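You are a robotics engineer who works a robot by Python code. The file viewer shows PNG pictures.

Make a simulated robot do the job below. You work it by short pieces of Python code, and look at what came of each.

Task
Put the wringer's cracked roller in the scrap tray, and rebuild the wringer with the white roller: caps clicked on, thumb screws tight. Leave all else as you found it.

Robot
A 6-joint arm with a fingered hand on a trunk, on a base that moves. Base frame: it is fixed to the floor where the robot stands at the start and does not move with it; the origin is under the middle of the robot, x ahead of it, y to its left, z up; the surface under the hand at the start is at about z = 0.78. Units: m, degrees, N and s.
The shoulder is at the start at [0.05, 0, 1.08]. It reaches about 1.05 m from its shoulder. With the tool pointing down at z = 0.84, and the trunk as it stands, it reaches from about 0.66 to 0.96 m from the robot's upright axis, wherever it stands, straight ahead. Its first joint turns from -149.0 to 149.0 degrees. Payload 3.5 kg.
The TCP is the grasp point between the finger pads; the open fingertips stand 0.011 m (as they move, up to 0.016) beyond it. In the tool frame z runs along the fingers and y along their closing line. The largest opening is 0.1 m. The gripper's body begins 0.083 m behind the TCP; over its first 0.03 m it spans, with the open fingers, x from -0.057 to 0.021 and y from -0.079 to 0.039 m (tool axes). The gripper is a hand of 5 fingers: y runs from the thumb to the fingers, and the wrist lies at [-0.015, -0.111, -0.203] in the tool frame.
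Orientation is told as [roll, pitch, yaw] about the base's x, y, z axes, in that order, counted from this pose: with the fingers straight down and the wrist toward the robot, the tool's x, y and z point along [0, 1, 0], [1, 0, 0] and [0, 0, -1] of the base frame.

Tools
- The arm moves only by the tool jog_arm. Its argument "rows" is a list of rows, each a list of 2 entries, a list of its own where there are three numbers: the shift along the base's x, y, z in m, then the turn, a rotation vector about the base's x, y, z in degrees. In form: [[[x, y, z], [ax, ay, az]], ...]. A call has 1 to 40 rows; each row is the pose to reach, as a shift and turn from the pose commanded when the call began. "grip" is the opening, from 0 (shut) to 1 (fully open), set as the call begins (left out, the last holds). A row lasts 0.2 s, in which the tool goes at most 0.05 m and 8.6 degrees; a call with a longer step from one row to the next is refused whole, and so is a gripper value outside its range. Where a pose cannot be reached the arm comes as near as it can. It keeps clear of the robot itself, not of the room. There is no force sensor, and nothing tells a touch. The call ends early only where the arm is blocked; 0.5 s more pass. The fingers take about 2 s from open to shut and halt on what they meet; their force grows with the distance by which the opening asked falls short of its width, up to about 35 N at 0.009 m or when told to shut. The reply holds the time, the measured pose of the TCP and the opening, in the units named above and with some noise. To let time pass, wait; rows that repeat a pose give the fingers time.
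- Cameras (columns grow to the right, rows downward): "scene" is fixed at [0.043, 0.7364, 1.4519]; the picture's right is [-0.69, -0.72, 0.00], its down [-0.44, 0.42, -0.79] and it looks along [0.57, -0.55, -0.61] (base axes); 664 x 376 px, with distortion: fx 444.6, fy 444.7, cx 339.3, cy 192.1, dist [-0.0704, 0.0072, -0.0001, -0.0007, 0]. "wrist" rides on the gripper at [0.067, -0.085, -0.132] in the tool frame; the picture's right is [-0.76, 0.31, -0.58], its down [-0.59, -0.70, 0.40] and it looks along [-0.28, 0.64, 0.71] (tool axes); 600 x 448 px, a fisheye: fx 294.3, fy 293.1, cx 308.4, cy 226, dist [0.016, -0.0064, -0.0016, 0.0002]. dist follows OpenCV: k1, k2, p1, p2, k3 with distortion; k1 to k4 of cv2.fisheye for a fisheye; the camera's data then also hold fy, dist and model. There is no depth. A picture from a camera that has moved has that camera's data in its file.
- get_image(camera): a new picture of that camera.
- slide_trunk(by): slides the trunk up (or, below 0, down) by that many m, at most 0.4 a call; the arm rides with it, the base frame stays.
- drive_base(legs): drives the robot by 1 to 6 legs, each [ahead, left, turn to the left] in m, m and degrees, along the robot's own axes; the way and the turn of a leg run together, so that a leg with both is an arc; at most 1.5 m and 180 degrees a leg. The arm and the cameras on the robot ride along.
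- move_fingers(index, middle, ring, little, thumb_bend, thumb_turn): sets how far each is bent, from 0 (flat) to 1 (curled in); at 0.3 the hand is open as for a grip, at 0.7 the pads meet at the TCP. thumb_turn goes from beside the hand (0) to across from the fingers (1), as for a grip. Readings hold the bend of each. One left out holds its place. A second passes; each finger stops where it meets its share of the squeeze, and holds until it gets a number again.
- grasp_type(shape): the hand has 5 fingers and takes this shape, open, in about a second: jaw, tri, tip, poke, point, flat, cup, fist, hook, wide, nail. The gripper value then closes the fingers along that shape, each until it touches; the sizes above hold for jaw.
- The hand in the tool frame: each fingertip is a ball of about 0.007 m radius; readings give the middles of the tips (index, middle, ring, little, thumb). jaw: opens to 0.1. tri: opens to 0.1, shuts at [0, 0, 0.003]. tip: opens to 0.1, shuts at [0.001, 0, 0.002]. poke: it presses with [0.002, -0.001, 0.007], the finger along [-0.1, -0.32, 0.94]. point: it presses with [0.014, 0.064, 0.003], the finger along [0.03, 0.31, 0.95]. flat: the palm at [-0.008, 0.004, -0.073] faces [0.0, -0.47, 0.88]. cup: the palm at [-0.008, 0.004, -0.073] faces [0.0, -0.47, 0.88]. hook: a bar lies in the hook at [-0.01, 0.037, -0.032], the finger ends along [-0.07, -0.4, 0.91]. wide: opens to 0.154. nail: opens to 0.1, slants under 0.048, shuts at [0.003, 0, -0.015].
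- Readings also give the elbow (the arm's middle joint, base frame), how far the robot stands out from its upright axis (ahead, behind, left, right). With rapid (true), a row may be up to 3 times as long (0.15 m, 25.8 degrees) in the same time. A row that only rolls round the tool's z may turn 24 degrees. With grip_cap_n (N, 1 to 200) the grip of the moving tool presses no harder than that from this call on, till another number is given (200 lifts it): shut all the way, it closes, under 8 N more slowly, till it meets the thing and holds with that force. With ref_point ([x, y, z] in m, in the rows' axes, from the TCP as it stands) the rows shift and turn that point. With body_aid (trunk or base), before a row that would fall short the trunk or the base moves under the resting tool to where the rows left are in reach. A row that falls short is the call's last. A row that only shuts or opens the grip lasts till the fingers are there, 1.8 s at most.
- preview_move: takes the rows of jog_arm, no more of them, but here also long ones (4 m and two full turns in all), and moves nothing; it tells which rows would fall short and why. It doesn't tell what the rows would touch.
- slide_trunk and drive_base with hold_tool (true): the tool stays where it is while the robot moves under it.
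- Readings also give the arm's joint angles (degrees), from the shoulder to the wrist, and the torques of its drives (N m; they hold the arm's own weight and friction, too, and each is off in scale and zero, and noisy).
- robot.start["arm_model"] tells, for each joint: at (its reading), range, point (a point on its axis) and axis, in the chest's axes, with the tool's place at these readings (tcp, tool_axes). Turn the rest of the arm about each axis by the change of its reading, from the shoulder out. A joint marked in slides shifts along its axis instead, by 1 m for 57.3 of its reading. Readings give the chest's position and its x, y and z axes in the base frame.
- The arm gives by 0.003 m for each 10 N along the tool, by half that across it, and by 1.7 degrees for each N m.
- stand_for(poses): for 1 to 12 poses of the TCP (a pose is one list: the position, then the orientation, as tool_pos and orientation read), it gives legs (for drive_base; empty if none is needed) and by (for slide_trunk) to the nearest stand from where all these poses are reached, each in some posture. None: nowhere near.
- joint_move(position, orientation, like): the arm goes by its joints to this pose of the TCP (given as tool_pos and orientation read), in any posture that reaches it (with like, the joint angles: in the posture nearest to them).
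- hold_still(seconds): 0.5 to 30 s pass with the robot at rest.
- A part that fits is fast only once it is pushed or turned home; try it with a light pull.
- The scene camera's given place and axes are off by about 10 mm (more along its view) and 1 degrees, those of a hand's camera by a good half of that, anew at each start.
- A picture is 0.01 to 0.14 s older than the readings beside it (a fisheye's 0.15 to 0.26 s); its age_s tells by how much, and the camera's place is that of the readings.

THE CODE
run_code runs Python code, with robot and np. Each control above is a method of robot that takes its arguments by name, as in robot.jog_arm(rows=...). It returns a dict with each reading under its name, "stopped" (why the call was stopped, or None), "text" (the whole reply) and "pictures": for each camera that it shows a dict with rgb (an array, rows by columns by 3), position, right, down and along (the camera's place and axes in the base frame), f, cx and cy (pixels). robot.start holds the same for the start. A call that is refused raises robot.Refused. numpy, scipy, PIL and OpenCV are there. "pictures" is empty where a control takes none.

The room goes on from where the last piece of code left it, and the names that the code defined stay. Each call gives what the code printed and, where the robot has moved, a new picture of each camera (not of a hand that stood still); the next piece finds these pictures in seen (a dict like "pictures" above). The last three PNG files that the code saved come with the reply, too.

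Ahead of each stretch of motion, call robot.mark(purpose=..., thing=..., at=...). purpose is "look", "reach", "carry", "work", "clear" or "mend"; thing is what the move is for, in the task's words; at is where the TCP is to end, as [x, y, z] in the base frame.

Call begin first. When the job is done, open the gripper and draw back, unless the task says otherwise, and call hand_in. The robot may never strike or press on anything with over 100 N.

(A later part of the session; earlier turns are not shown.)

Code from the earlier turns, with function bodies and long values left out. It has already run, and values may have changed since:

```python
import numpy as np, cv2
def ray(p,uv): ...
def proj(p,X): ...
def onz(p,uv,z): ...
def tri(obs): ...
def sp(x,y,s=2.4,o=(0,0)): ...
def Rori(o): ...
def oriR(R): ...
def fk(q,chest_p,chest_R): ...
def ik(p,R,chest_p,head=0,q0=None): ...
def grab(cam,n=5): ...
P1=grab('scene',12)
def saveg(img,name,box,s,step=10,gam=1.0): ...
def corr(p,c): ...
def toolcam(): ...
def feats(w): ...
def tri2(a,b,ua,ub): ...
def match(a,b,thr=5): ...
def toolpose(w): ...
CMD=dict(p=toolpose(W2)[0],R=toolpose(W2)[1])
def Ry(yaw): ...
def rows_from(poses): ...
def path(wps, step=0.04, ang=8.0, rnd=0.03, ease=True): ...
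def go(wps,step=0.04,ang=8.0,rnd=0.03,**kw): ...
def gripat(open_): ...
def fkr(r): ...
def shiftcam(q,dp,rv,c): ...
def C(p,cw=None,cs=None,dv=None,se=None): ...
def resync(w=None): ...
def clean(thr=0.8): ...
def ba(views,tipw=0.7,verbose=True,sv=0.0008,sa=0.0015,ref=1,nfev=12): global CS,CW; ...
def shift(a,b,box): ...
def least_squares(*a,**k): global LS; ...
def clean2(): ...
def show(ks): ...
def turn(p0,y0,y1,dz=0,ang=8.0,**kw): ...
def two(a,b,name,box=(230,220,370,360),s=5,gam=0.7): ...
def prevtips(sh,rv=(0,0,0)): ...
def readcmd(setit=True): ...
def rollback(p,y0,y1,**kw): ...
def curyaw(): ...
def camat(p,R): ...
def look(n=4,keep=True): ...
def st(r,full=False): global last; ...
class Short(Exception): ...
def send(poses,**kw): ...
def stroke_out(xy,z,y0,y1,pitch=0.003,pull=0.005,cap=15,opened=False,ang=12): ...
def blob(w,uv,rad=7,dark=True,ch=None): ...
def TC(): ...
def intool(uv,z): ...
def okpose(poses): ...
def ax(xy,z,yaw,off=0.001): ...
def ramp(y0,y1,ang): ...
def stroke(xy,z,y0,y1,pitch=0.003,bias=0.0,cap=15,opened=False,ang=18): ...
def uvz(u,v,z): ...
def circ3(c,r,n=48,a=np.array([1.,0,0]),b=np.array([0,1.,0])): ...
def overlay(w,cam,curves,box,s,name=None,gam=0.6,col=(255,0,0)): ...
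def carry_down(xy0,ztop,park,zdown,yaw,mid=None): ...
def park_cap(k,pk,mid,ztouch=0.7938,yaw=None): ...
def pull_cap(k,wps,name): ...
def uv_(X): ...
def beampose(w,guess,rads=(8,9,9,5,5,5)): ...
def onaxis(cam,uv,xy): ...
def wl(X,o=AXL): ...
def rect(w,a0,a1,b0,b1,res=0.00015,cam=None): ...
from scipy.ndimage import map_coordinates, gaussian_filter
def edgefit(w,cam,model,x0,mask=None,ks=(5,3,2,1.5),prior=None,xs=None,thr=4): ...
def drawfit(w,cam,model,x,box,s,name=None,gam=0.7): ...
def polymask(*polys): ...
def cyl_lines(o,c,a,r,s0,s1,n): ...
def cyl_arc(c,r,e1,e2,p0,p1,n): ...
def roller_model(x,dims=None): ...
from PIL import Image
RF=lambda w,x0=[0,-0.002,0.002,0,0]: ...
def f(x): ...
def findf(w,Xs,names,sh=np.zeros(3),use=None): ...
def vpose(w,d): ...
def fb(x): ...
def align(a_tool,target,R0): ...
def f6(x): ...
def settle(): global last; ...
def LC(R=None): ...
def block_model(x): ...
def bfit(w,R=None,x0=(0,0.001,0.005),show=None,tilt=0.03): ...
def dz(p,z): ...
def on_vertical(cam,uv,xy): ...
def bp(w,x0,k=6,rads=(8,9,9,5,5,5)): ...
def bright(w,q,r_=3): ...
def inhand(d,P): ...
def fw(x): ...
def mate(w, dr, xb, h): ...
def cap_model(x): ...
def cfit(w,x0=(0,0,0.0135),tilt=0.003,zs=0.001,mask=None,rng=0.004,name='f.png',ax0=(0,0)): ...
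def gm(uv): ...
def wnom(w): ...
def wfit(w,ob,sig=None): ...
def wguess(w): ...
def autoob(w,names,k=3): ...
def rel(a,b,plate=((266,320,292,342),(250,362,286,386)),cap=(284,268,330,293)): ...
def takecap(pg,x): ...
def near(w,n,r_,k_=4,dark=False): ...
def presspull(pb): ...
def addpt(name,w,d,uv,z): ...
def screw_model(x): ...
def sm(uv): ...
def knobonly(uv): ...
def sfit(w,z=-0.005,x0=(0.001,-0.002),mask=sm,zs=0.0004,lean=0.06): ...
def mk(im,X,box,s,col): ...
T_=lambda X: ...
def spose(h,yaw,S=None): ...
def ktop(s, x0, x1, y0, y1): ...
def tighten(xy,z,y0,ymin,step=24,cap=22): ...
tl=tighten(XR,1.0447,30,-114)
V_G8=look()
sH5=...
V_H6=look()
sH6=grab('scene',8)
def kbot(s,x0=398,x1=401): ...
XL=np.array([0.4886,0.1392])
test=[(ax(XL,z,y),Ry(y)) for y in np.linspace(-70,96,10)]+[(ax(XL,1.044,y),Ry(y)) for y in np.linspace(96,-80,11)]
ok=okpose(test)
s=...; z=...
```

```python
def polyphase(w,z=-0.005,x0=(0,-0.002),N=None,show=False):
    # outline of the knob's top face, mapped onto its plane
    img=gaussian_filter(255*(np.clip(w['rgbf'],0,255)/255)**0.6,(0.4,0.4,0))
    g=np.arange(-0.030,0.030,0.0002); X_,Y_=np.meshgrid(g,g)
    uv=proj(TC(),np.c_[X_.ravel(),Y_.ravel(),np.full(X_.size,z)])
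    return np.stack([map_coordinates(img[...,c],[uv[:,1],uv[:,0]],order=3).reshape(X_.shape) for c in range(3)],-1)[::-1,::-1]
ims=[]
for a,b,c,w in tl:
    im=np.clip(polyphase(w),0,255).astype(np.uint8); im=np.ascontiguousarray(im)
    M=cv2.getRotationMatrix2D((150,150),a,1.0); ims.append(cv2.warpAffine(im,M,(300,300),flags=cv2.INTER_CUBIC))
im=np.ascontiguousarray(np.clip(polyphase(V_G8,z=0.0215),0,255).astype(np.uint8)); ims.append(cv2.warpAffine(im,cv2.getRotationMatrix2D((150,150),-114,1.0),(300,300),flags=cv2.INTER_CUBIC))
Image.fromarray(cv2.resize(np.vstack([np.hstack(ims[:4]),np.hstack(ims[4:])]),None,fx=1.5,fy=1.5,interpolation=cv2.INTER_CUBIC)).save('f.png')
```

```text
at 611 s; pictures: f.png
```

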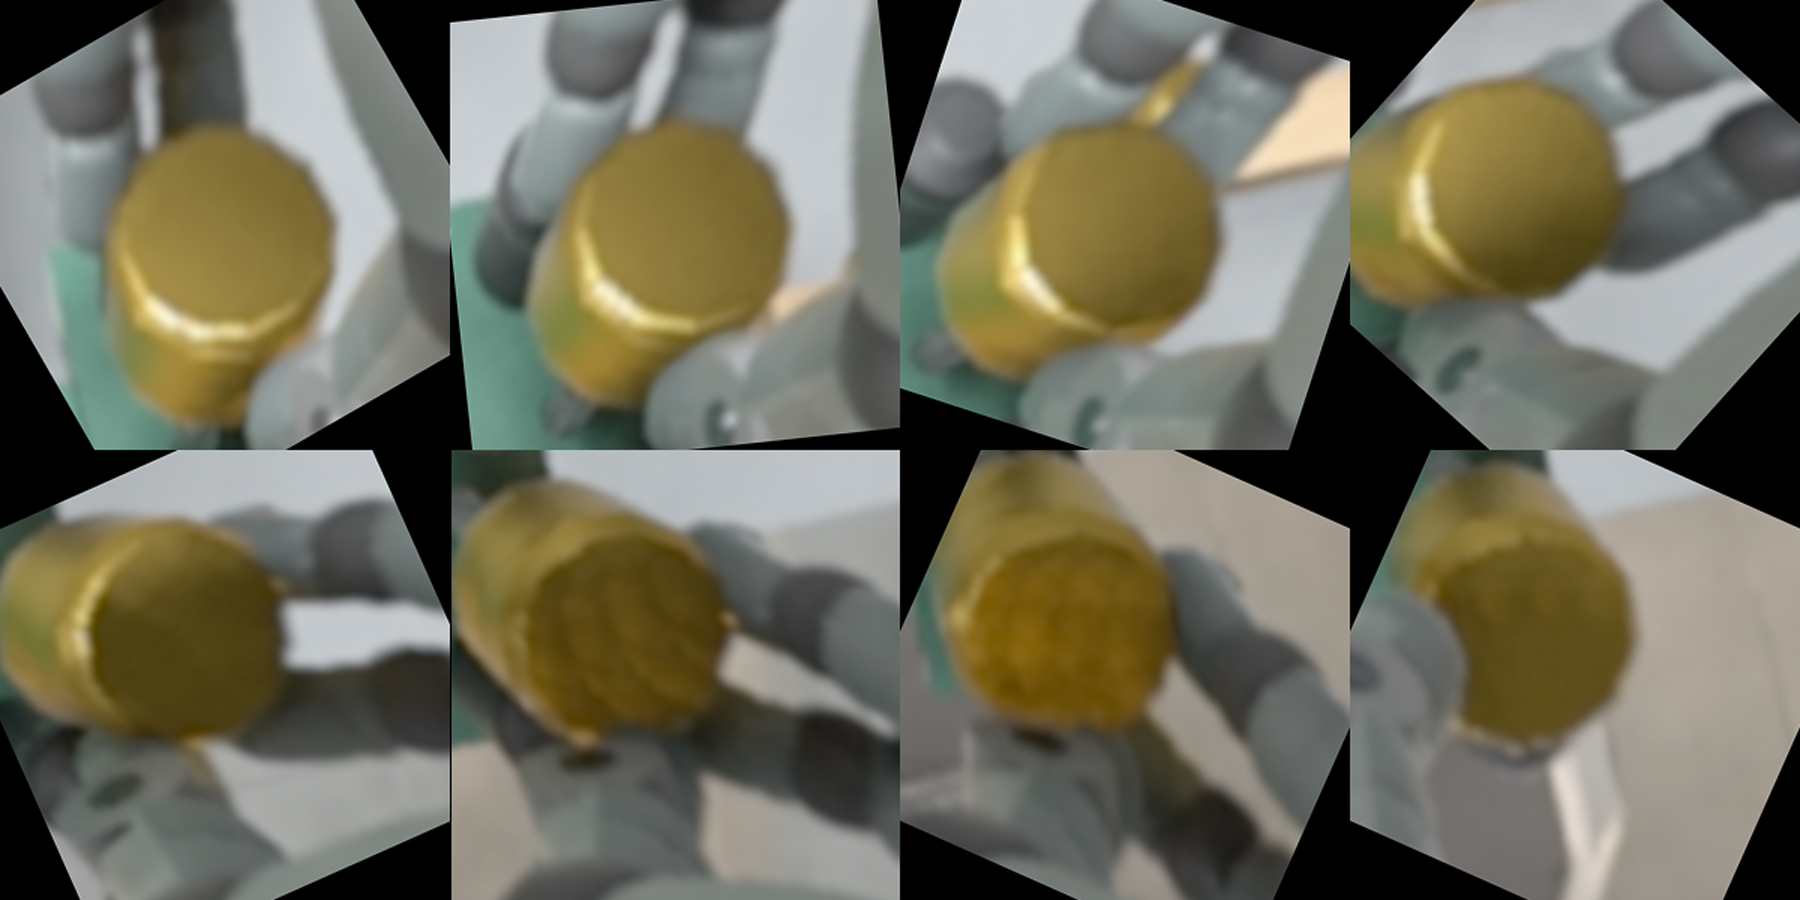

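```python
def runto(xy,z,y0,marks,cap=22):
    yc=curyaw()
    send([(ax(xy,z,yc),CMD['R'])]*2+[(ax(xy,z,yc+(y0-yc)*x),Ry(yc+(y0-yc)*x)) for x in ramp(yc,y0,22)],grip=0.44)
    r=send([(CMD['p'],CMD['R'])],grip=0.0,grip_cap_n=cap); t0=r['fingertips'][4][0]
    log=[(y0,r,look())]; y=y0
    for y1 in marks:
        dzz=0.003*(y1-y)/360
        r=send([(ax(xy,z+dzz*x,y+(y1-y)*x),Ry(y+(y1-y)*x)) for x in ramp(y,y1,15)]); z+=dzz; y=y1
        log.append((y,r,look()))
        if r['fingertips'][4][0]-t0<-0.0032 or r['joint torques'][-1]>0.38: print('STOP felt at',y); return z,log,True
    return z,log,False
z,tlL,hit=runto(XL,z,96,[-20,-50,-80],cap=20)
s=grab('scene',8); print('knob bottom row',round(kbot(s),2),z,hit)
```

```text
t 614.5 pos [0.4889, 0.1415, 1.0459] ori [0.0, -0.2, 95.9] gap 0.0442 tq [1.07, 11.23, 0.62, 1.52, 0.93, 0.01, 0.17] tips [[8.7, 28.3, 3.8], [-8.5, 29.4, 4.1], [0.0, -30.3, 3.6]]
t 615.8 pos [0.4888, 0.1414, 1.0455] ori [0.2, -0.4, 95.8] gap 0.0251 tq [0.03, 12.65, 1.21, 3.32, 1.05, 0.23, 0.22] tips [[9.3, 15.6, 4.3], [-8.6, 16.9, 3.8], [-0.2, -23.4, 2.1]]
tool(cam) [0.4865 0.1422 1.0457] [ 0.13 -0.46 95.82]  minus cmd mm [-1.9  2.  -0.5] [ 0.44  0.18 -0.18]
t 618.0 pos [0.4905, 0.1397, 1.0448] ori [0.1, -0.4, -19.7] gap 0.0209 tq [-0.8, 11.48, 1.15, 1.54, -0.07, 0.34, 0.14] tips [[9.3, 15.6, 4.3], [-9.1, 15.5, 3.4], [-1.2, -21.6, 2.1]]
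tool(cam) [0.4907 0.1387 1.0456] [  0.01  -0.28 -19.66]  minus cmd mm [ 1.1 -0.1  0.4] [-0.09 -0.27  0.34]
t 619.1 pos [0.489, 0.1393, 1.0443] ori [0.1, -0.5, -49.7] gap 0.0214 tq [-1.06, 11.73, 0.93, 2.02, -0.12, -0.05, 0.22] tips [[9.3, 15.6, 4.3], [-7.9, 17.5, 3.8], [-1.2, -21.6, 2.1]]
tool(cam) [0.4914 0.1391 1.0451] [ -0.06  -0.47 -49.73]  minus cmd mm [2.1 0.7 0.1] [-0.4  -0.25  0.27]
t 620.2 pos [0.4895, 0.1389, 1.044] ori [0.3, -0.5, -80.0] gap 0.0209 tq [-0.48, 13.36, 0.87, 2.13, 0.05, -0.3, 0.22] tips [[9.3, 15.6, 4.3], [-7.9, 17.5, 3.8], [-0.6, -22.0, 1.5]]
tool(cam) [0.4905 0.138  1.043 ] [  0.27  -0.52 -79.94]  minus cmd mm [ 1.7 -0.2 -1.8] [-0.46 -0.35  0.06]
knob bottom row 132.86 1.0447333333333328 False
at 620 s; pictures: scene, wrist
```

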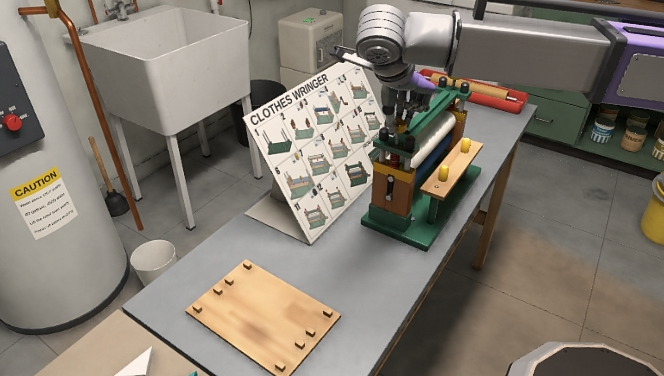

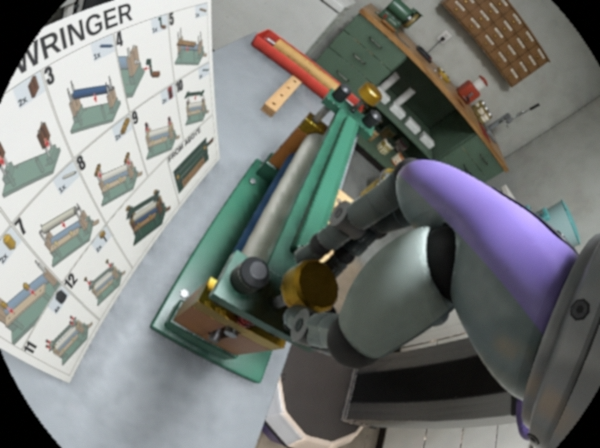

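```python
z,tlL2,hit=runto(XL,1.0447,50,[20,5,-10,-25,-40,-55],cap=22)
def worldviews(log):
    ims=[]
    for a,r,w in log:
        im=np.ascontiguousarray(np.clip(polyphase(w),0,255).astype(np.uint8))
        ims.append(cv2.resize(cv2.warpAffine(im,cv2.getRotationMatrix2D((150,150),a,1.0),(300,300),flags=cv2.INTER_CUBIC),None,fx=1.4,fy=1.4,interpolation=cv2.INTER_CUBIC))
    Image.fromarray(np.hstack(ims)).save('f.png')
worldviews(tlL2); print(hit)
```

```text
t 623.5 pos [0.4896, 0.1407, 1.0448] ori [-0.2, -0.4, 50.2] gap 0.0451 tq [0.18, 11.08, 1.39, 2.23, 0.54, 0.4, 0.21] tips [[7.6, 29.2, 3.9], [-9.3, 29.1, 4.4], [-0.2, -30.2, 3.9]]
t 625.7 pos [0.4898, 0.1407, 1.0447] ori [0.0, -0.4, 50.0] gap 0.0224 tq [1.73, 10.53, 0.32, 0.22, 0.2, 0.31, 0.15] tips [[9.0, 16.8, 3.8], [-8.9, 16.8, 3.7], [1.1, -22.0, 2.0]]
tool(cam) [0.49   0.1419 1.0416] [-0.08 -0.55 50.18]  minus cmd mm [ 0.8  2.  -3.1] [ 0.37 -0.41  0.18]
t 626.8 pos [0.4893, 0.1393, 1.044] ori [-0.1, -0.6, 20.0] gap 0.0198 tq [0.86, 10.37, 0.76, -0.5, -0.37, 0.19, 0.2] tips [[8.9, 16.1, 4.0], [-8.1, 17.1, 3.4], [-0.8, -22.6, 1.6]]
tool(cam) [0.4898 0.1399 1.0432] [-0.16 -0.68 19.99]  minus cmd mm [ 0.2  0.4 -1.3] [ 0.08 -0.69 -0.01]
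t 627.7 pos [0.4895, 0.1393, 1.0439] ori [0.5, -0.4, 5.2] gap 0.0196 tq [1.39, 10.64, 0.96, -1.39, -0.63, -0.38, 0.11] tips [[10.4, 15.6, 3.9], [-8.1, 17.1, 3.4], [-2.0, -22.1, 1.9]]
tool(cam) [0.4902 0.1388 1.0436] [ 0.22 -0.53  5.31]  minus cmd mm [ 0.6 -0.5 -0.7] [ 0.27 -0.51  0.31]
t 628.6 pos [0.4898, 0.139, 1.0438] ori [0.3, -0.5, -9.9] gap 0.0195 tq [1.54, 11.33, 1.2, -2.3, -0.76, -0.66, 0.21] tips [[9.4, 16.0, 3.9], [-8.1, 17.1, 3.4], [-3.2, -22.3, 1.6]]
tool(cam) [0.4901 0.1393 1.0437] [ 0.24 -0.63 -9.64]  minus cmd mm [ 0.5  0.2 -0.5] [ 0.13 -0.66  0.36]
STOP felt at -10
True
at 629 s; pictures: scene, wrist, f.png
```

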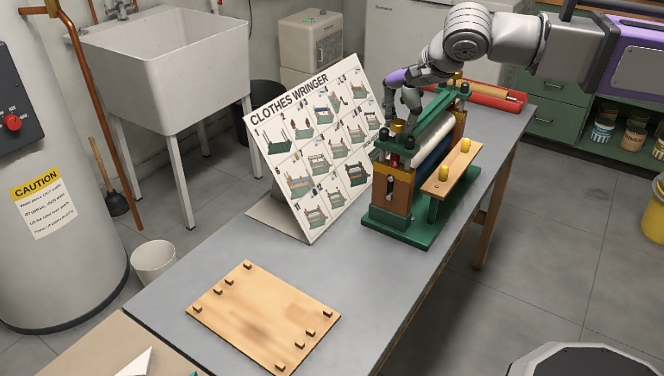

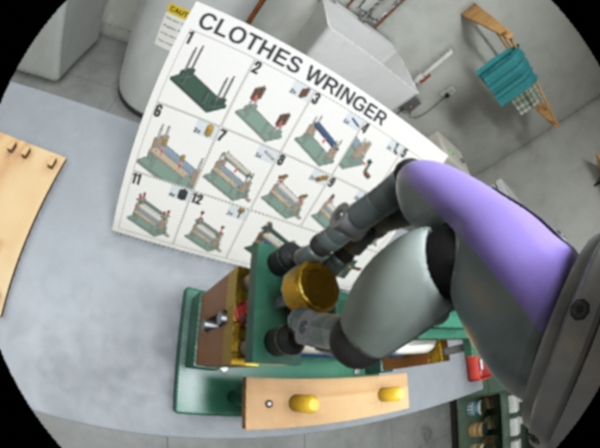

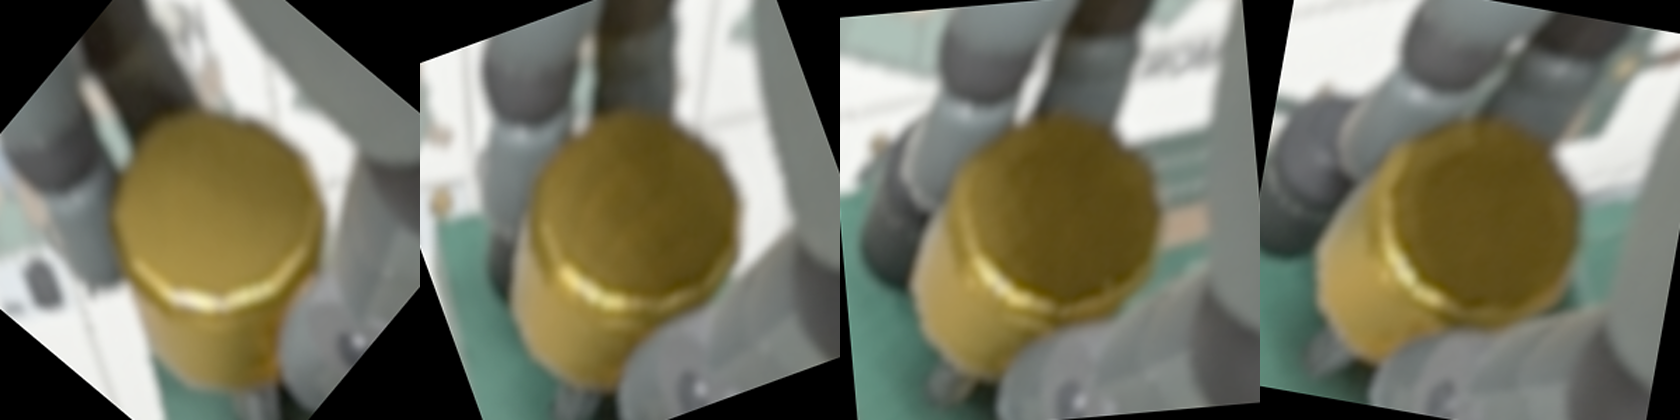

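```python
def gon_model(x,N=12):
    c=x[:3]; P=[];T=[]
    for i in range(N):
        a0,a1=x[3]+2*np.pi*i/N,x[3]+2*np.pi*(i+1)/N
        A=x[4]*np.array([np.cos(a0),np.sin(a0),0]); B=x[4]*np.array([np.cos(a1),np.sin(a1),0]); m=(A+B)/2
        e=TC()['position']-c; 
        for f_ in np.linspace(0.12,0.88,6): P.append(c+A+(B-A)*f_); T.append((B-A)/np.linalg.norm(B-A))
    return np.array(P),np.array(T)
def gonphase(w,z=-0.005):
    img=gaussian_filter(255*(np.clip(w['rgbf'],0,255)/255)**0.7,(0.4,0.4,0)); Y=img[...,0]-img[...,2]
    c=np.array([0,-0.002,z])
    for it in range(3):
        th=np.radians(np.arange(55,235,1.0)); rr=np.arange(0.011,0.020,0.00005); R_=[]
        for t in th:
            uv=proj(TC(),c+np.c_[rr*np.cos(t),rr*np.sin(t),0*rr]); y=map_coordinates(Y,[uv[:,1],uv[:,0]],order=3); hi=y[:20].mean(); lo=y[-20:].mean()
            R_.append(rr[0]+np.clip((y-lo)/(hi-lo),0,1).sum()*0.00005)
        A=np.c_[np.ones_like(th),np.cos(th),np.sin(th),np.cos(2*th),np.sin(2*th),np.cos(12*th),np.sin(12*th)]
        k_=np.linalg.lstsq(A[:,:3],R_,rcond=None)[0]; c[:2]+=k_[1:3]
    k_=np.linalg.lstsq(A,R_,rcond=None)[0]; ph=np.degrees(np.arctan2(k_[6],k_[5]))/12
    # tool angle t from x toward y is clockwise seen from above
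    return round((oriR(w['tR'])[2]+90-ph)%30,1),round(np.hypot(k_[5],k_[6])*1000,2)
print('left',[gonphase(w) for a,r,w in tlL2]); print('right',[gonphase(w) for a,b,c,w in tl[:4]])
r=send([(ax(XL,1.0442,y),Ry(y)) for y in (-10,-15,-21,-26,-26,-26)],grip=0.0,grip_cap_n=25)
V_H8=look(); print(gonphase(V_H8))
worldviews(tlL2[2:]+[(-26,r,V_H8)])
```

```text
left [(np.float64(8.8), np.float64(0.01)), (np.float64(15.1), np.float64(0.1)), (np.float64(22.7), np.float64(0.05)), (np.float64(21.3), np.float64(0.12))]
right [(np.float64(11.6), np.float64(0.02)), (np.float64(1.7), np.float64(0.4)), (np.float64(14.0), np.float64(0.25)), (np.float64(0.5), np.float64(0.48))]
t 629.9 pos [0.4907, 0.1375, 1.0434] ori [0.1, -0.8, -25.2] gap 0.0174 tq [-0.77, 11.45, 1.26, 2.24, 0.1, -0.03, 0.42] tips [[8.6, 17.0, 3.2], [-10.4, 15.1, 4.5], [-5.3, -21.1, 2.0]]
tool(cam) [0.4908 0.1371 1.0426] [  0.02  -0.8  -25.07]  minus cmd mm [ 1.3 -1.7 -1.6] [-0.33 -0.73  0.93]
(np.float64(18.4), np.float64(0.16))
at 630 s; pictures: scene, wrist, f.png
```

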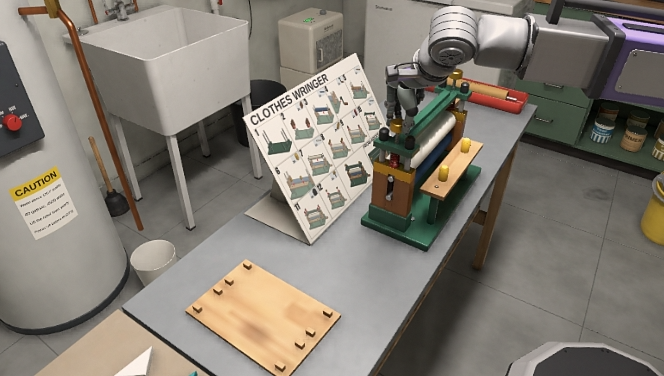

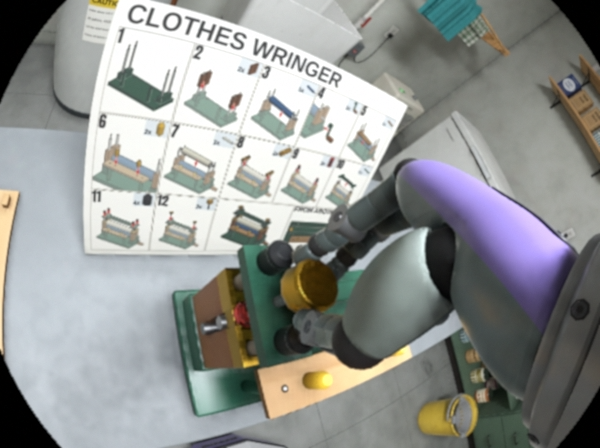

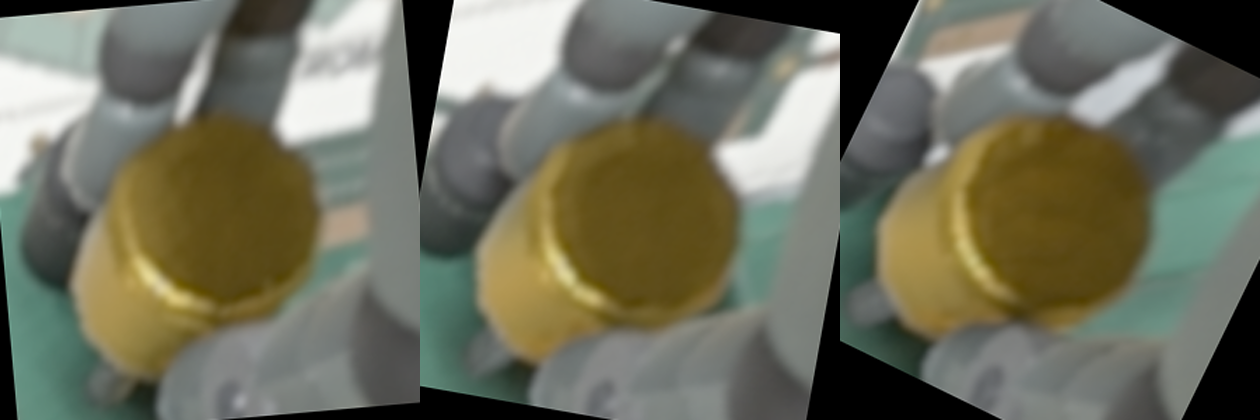

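```python
pa=CMD['p'].copy(); fin=uvz(0.49,0.06,1.18)
robot.mark(purpose='clear',thing='thumb screw',at=list(fin))
send([(pa,CMD['R'])]*4+[(pa+[0,0,h],CMD['R']) for h in (0.004,0.012,0.024)],grip=0.5)
ps=path([(pa+[0,0,0.06],None,0.03),(fin,None,0.035)],rnd=0.03); ok=okpose(ps); print(ok)
if ok[0]: send(ps+[ps[-1]],grip=1.0)
V_Z=look(); sZ=grab('scene',16)
print('left bottom',kbot(P1),kbot(sZ),'right top',ktop(P1,453,457,62,74),ktop(sZ,453,457,62,74))
for nm,b in (('knobL',(388,114,408,134)),('knobR',(447,65,464,78)),('capLB',(377,124,390,142)),('capLF',(402,133,417,151)),('capRB',(437,74,448,88)),('capRF',(458,80,471,94)),('springL',(386,150,402,168)),('blockL',(372,160,418,182)),('base',(358,205,440,255)),('sign',(260,80,340,200)),('cradle',(185,300,250,370))):
    try: print(nm,shift(P1,sZ,b))
    except Exception as e: print(nm,'x')
Image.fromarray(np.hstack([saveg(q['rgbf'],None,(345,55,535,260),4.8,step=20,gam=0.8) for q in (P1,sZ)])).save('f.png')
Image.fromarray(np.vstack([saveg(q['rgbf'],None,(0,0,664,376),1.8,step=0) for q in (P1,sZ)])).save('g.png')
```

```text
t 633.0 pos [0.489, 0.1383, 1.0691] ori [0.2, -0.1, -25.9] gap 0.0507 tq [0.52, 11.1, 0.95, 2.55, -0.47, 0.29, 0.17] tips [[7.9, 31.9, 2.3], [-8.7, 32.3, 3.1], [-0.2, -32.9, 3.4]]
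(True, 'every row is in reach')
t 634.6 pos [0.4635, 0.1733, 1.1805] ori [0.2, -0.1, -25.9] gap 0.0994 tq [1.12, 11.13, 1.05, 10.64, -0.4, 0.26, 0.18] tips [[8.5, 55.1, 0.0], [-9.4, 56.5, 3.8], [0.1, -57.6, 3.1]]
tool(cam) [0.4631 0.1729 1.1802] [  0.02  -0.13 -25.72]  minus cmd mm [ 0.9 -0.6  0.2] [-0.04 -0.12  0.28]
left bottom 132.70533454418182 132.6144918203354 right top 68.3093051314354 68.40240556001663
knobL (array([-0.09,  0.03], dtype=float32), 0.976)
knobR (array([0.33, 0.09], dtype=float32), 0.916)
capLB (array([-0.09,  0.01], dtype=float32), 0.988)
capLF (array([0.1 , 0.01], dtype=float32), 0.941)
capRB (array([-0.05,  0.09], dtype=float32), 0.913)
capRF (array([ 0.06, -0.03], dtype=float32), 0.914)
springL (array([-0.17,  0.02], dtype=float32), 0.941)
blockL (array([0.39, 0.41], dtype=float32), 0.796)
base (array([0.1, 0.1], dtype=float32), 0.985)
sign (array([-0.,  0.], dtype=float32), 1.0)
cradle (array([ 0.03, -0.02], dtype=float32), 0.995)
at 635 s; pictures: scene, wrist, f.png, g.png
```

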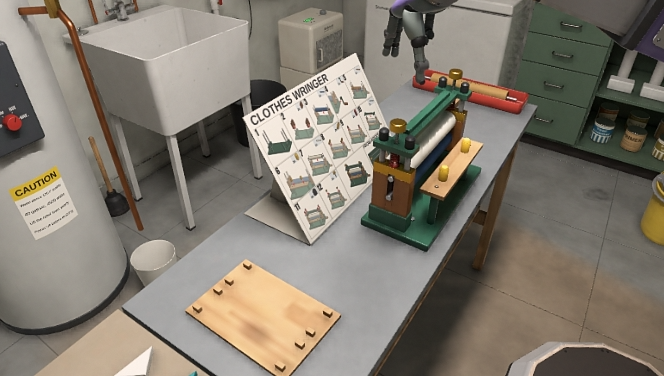

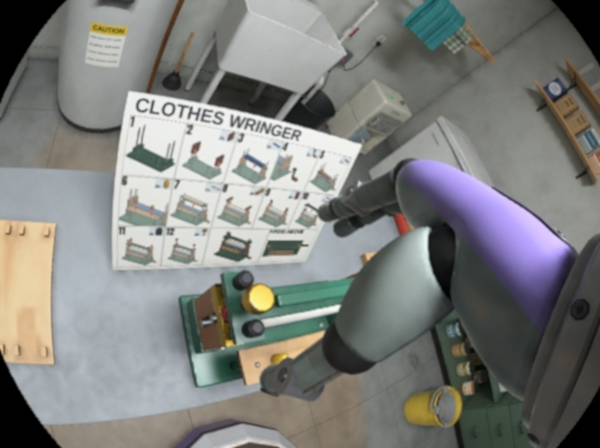

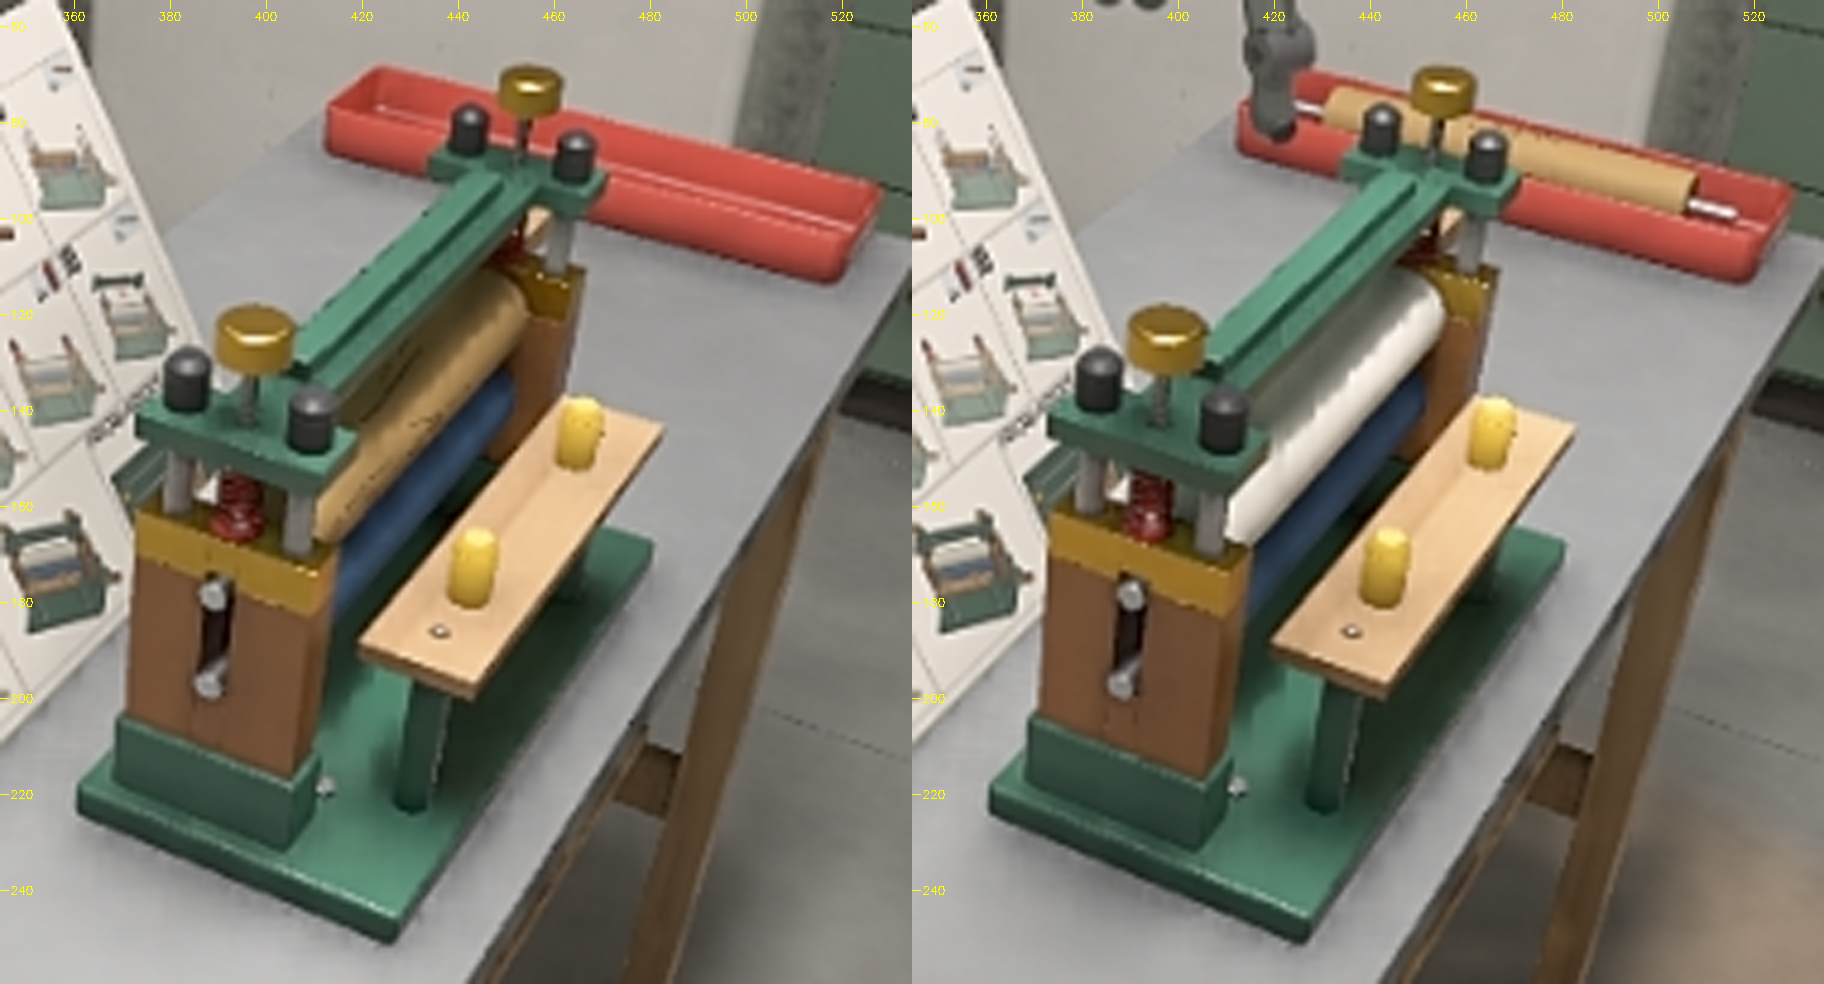

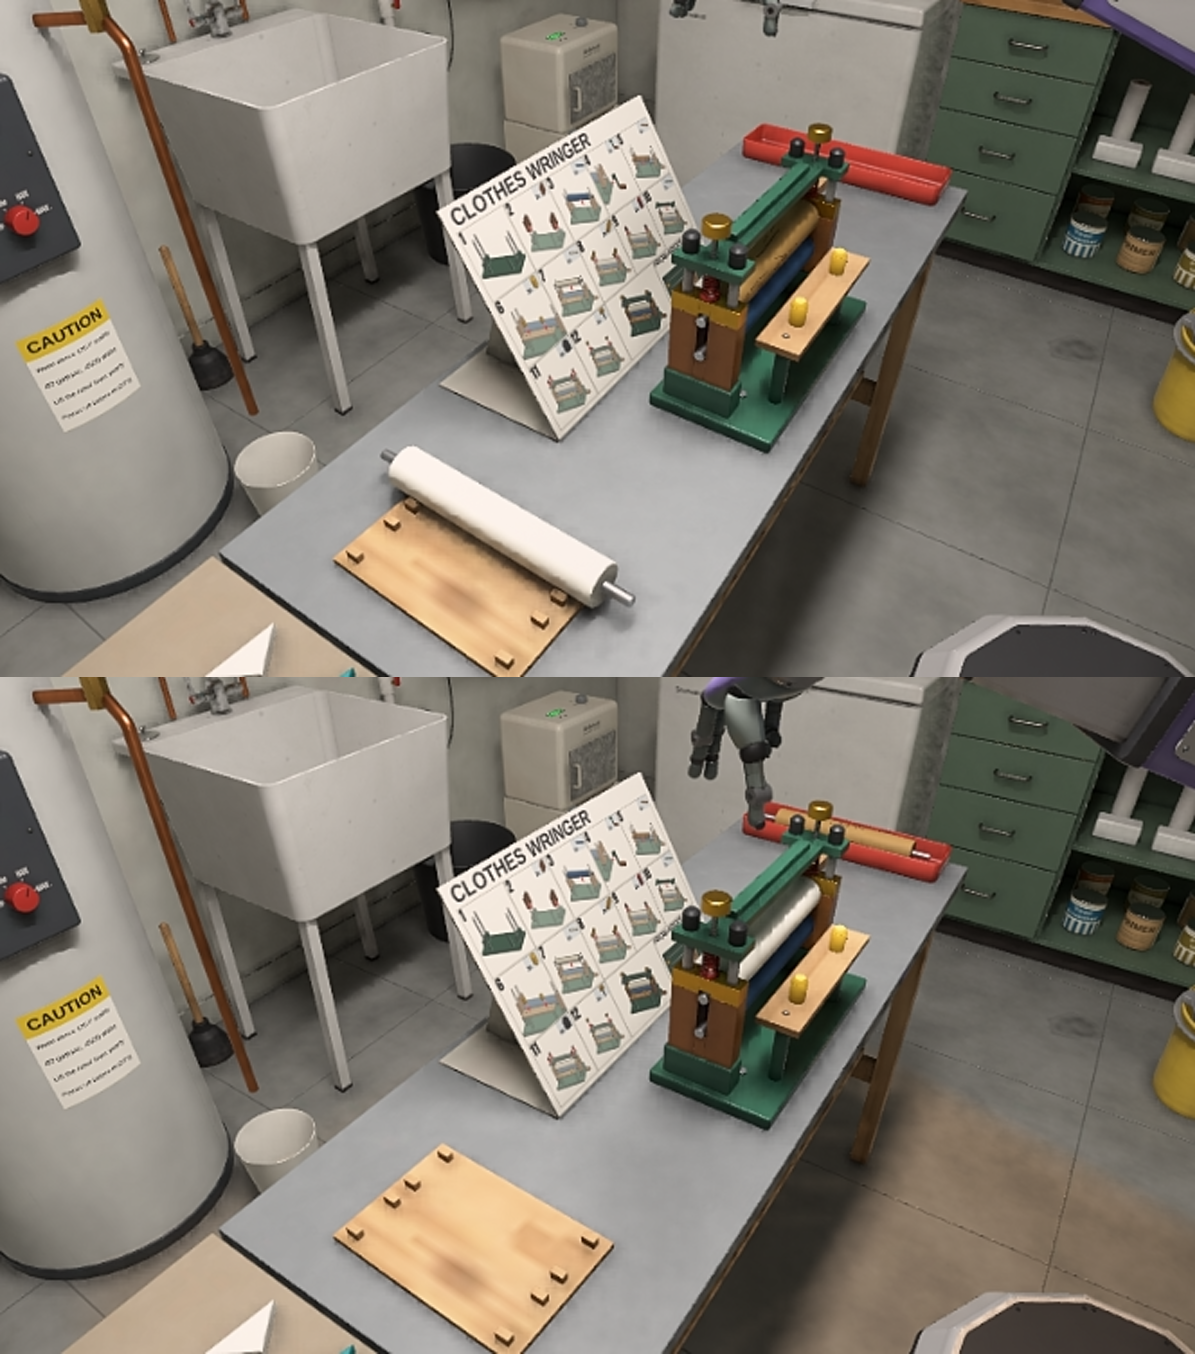

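Request:
hand_in()

```text
Handed in.
```

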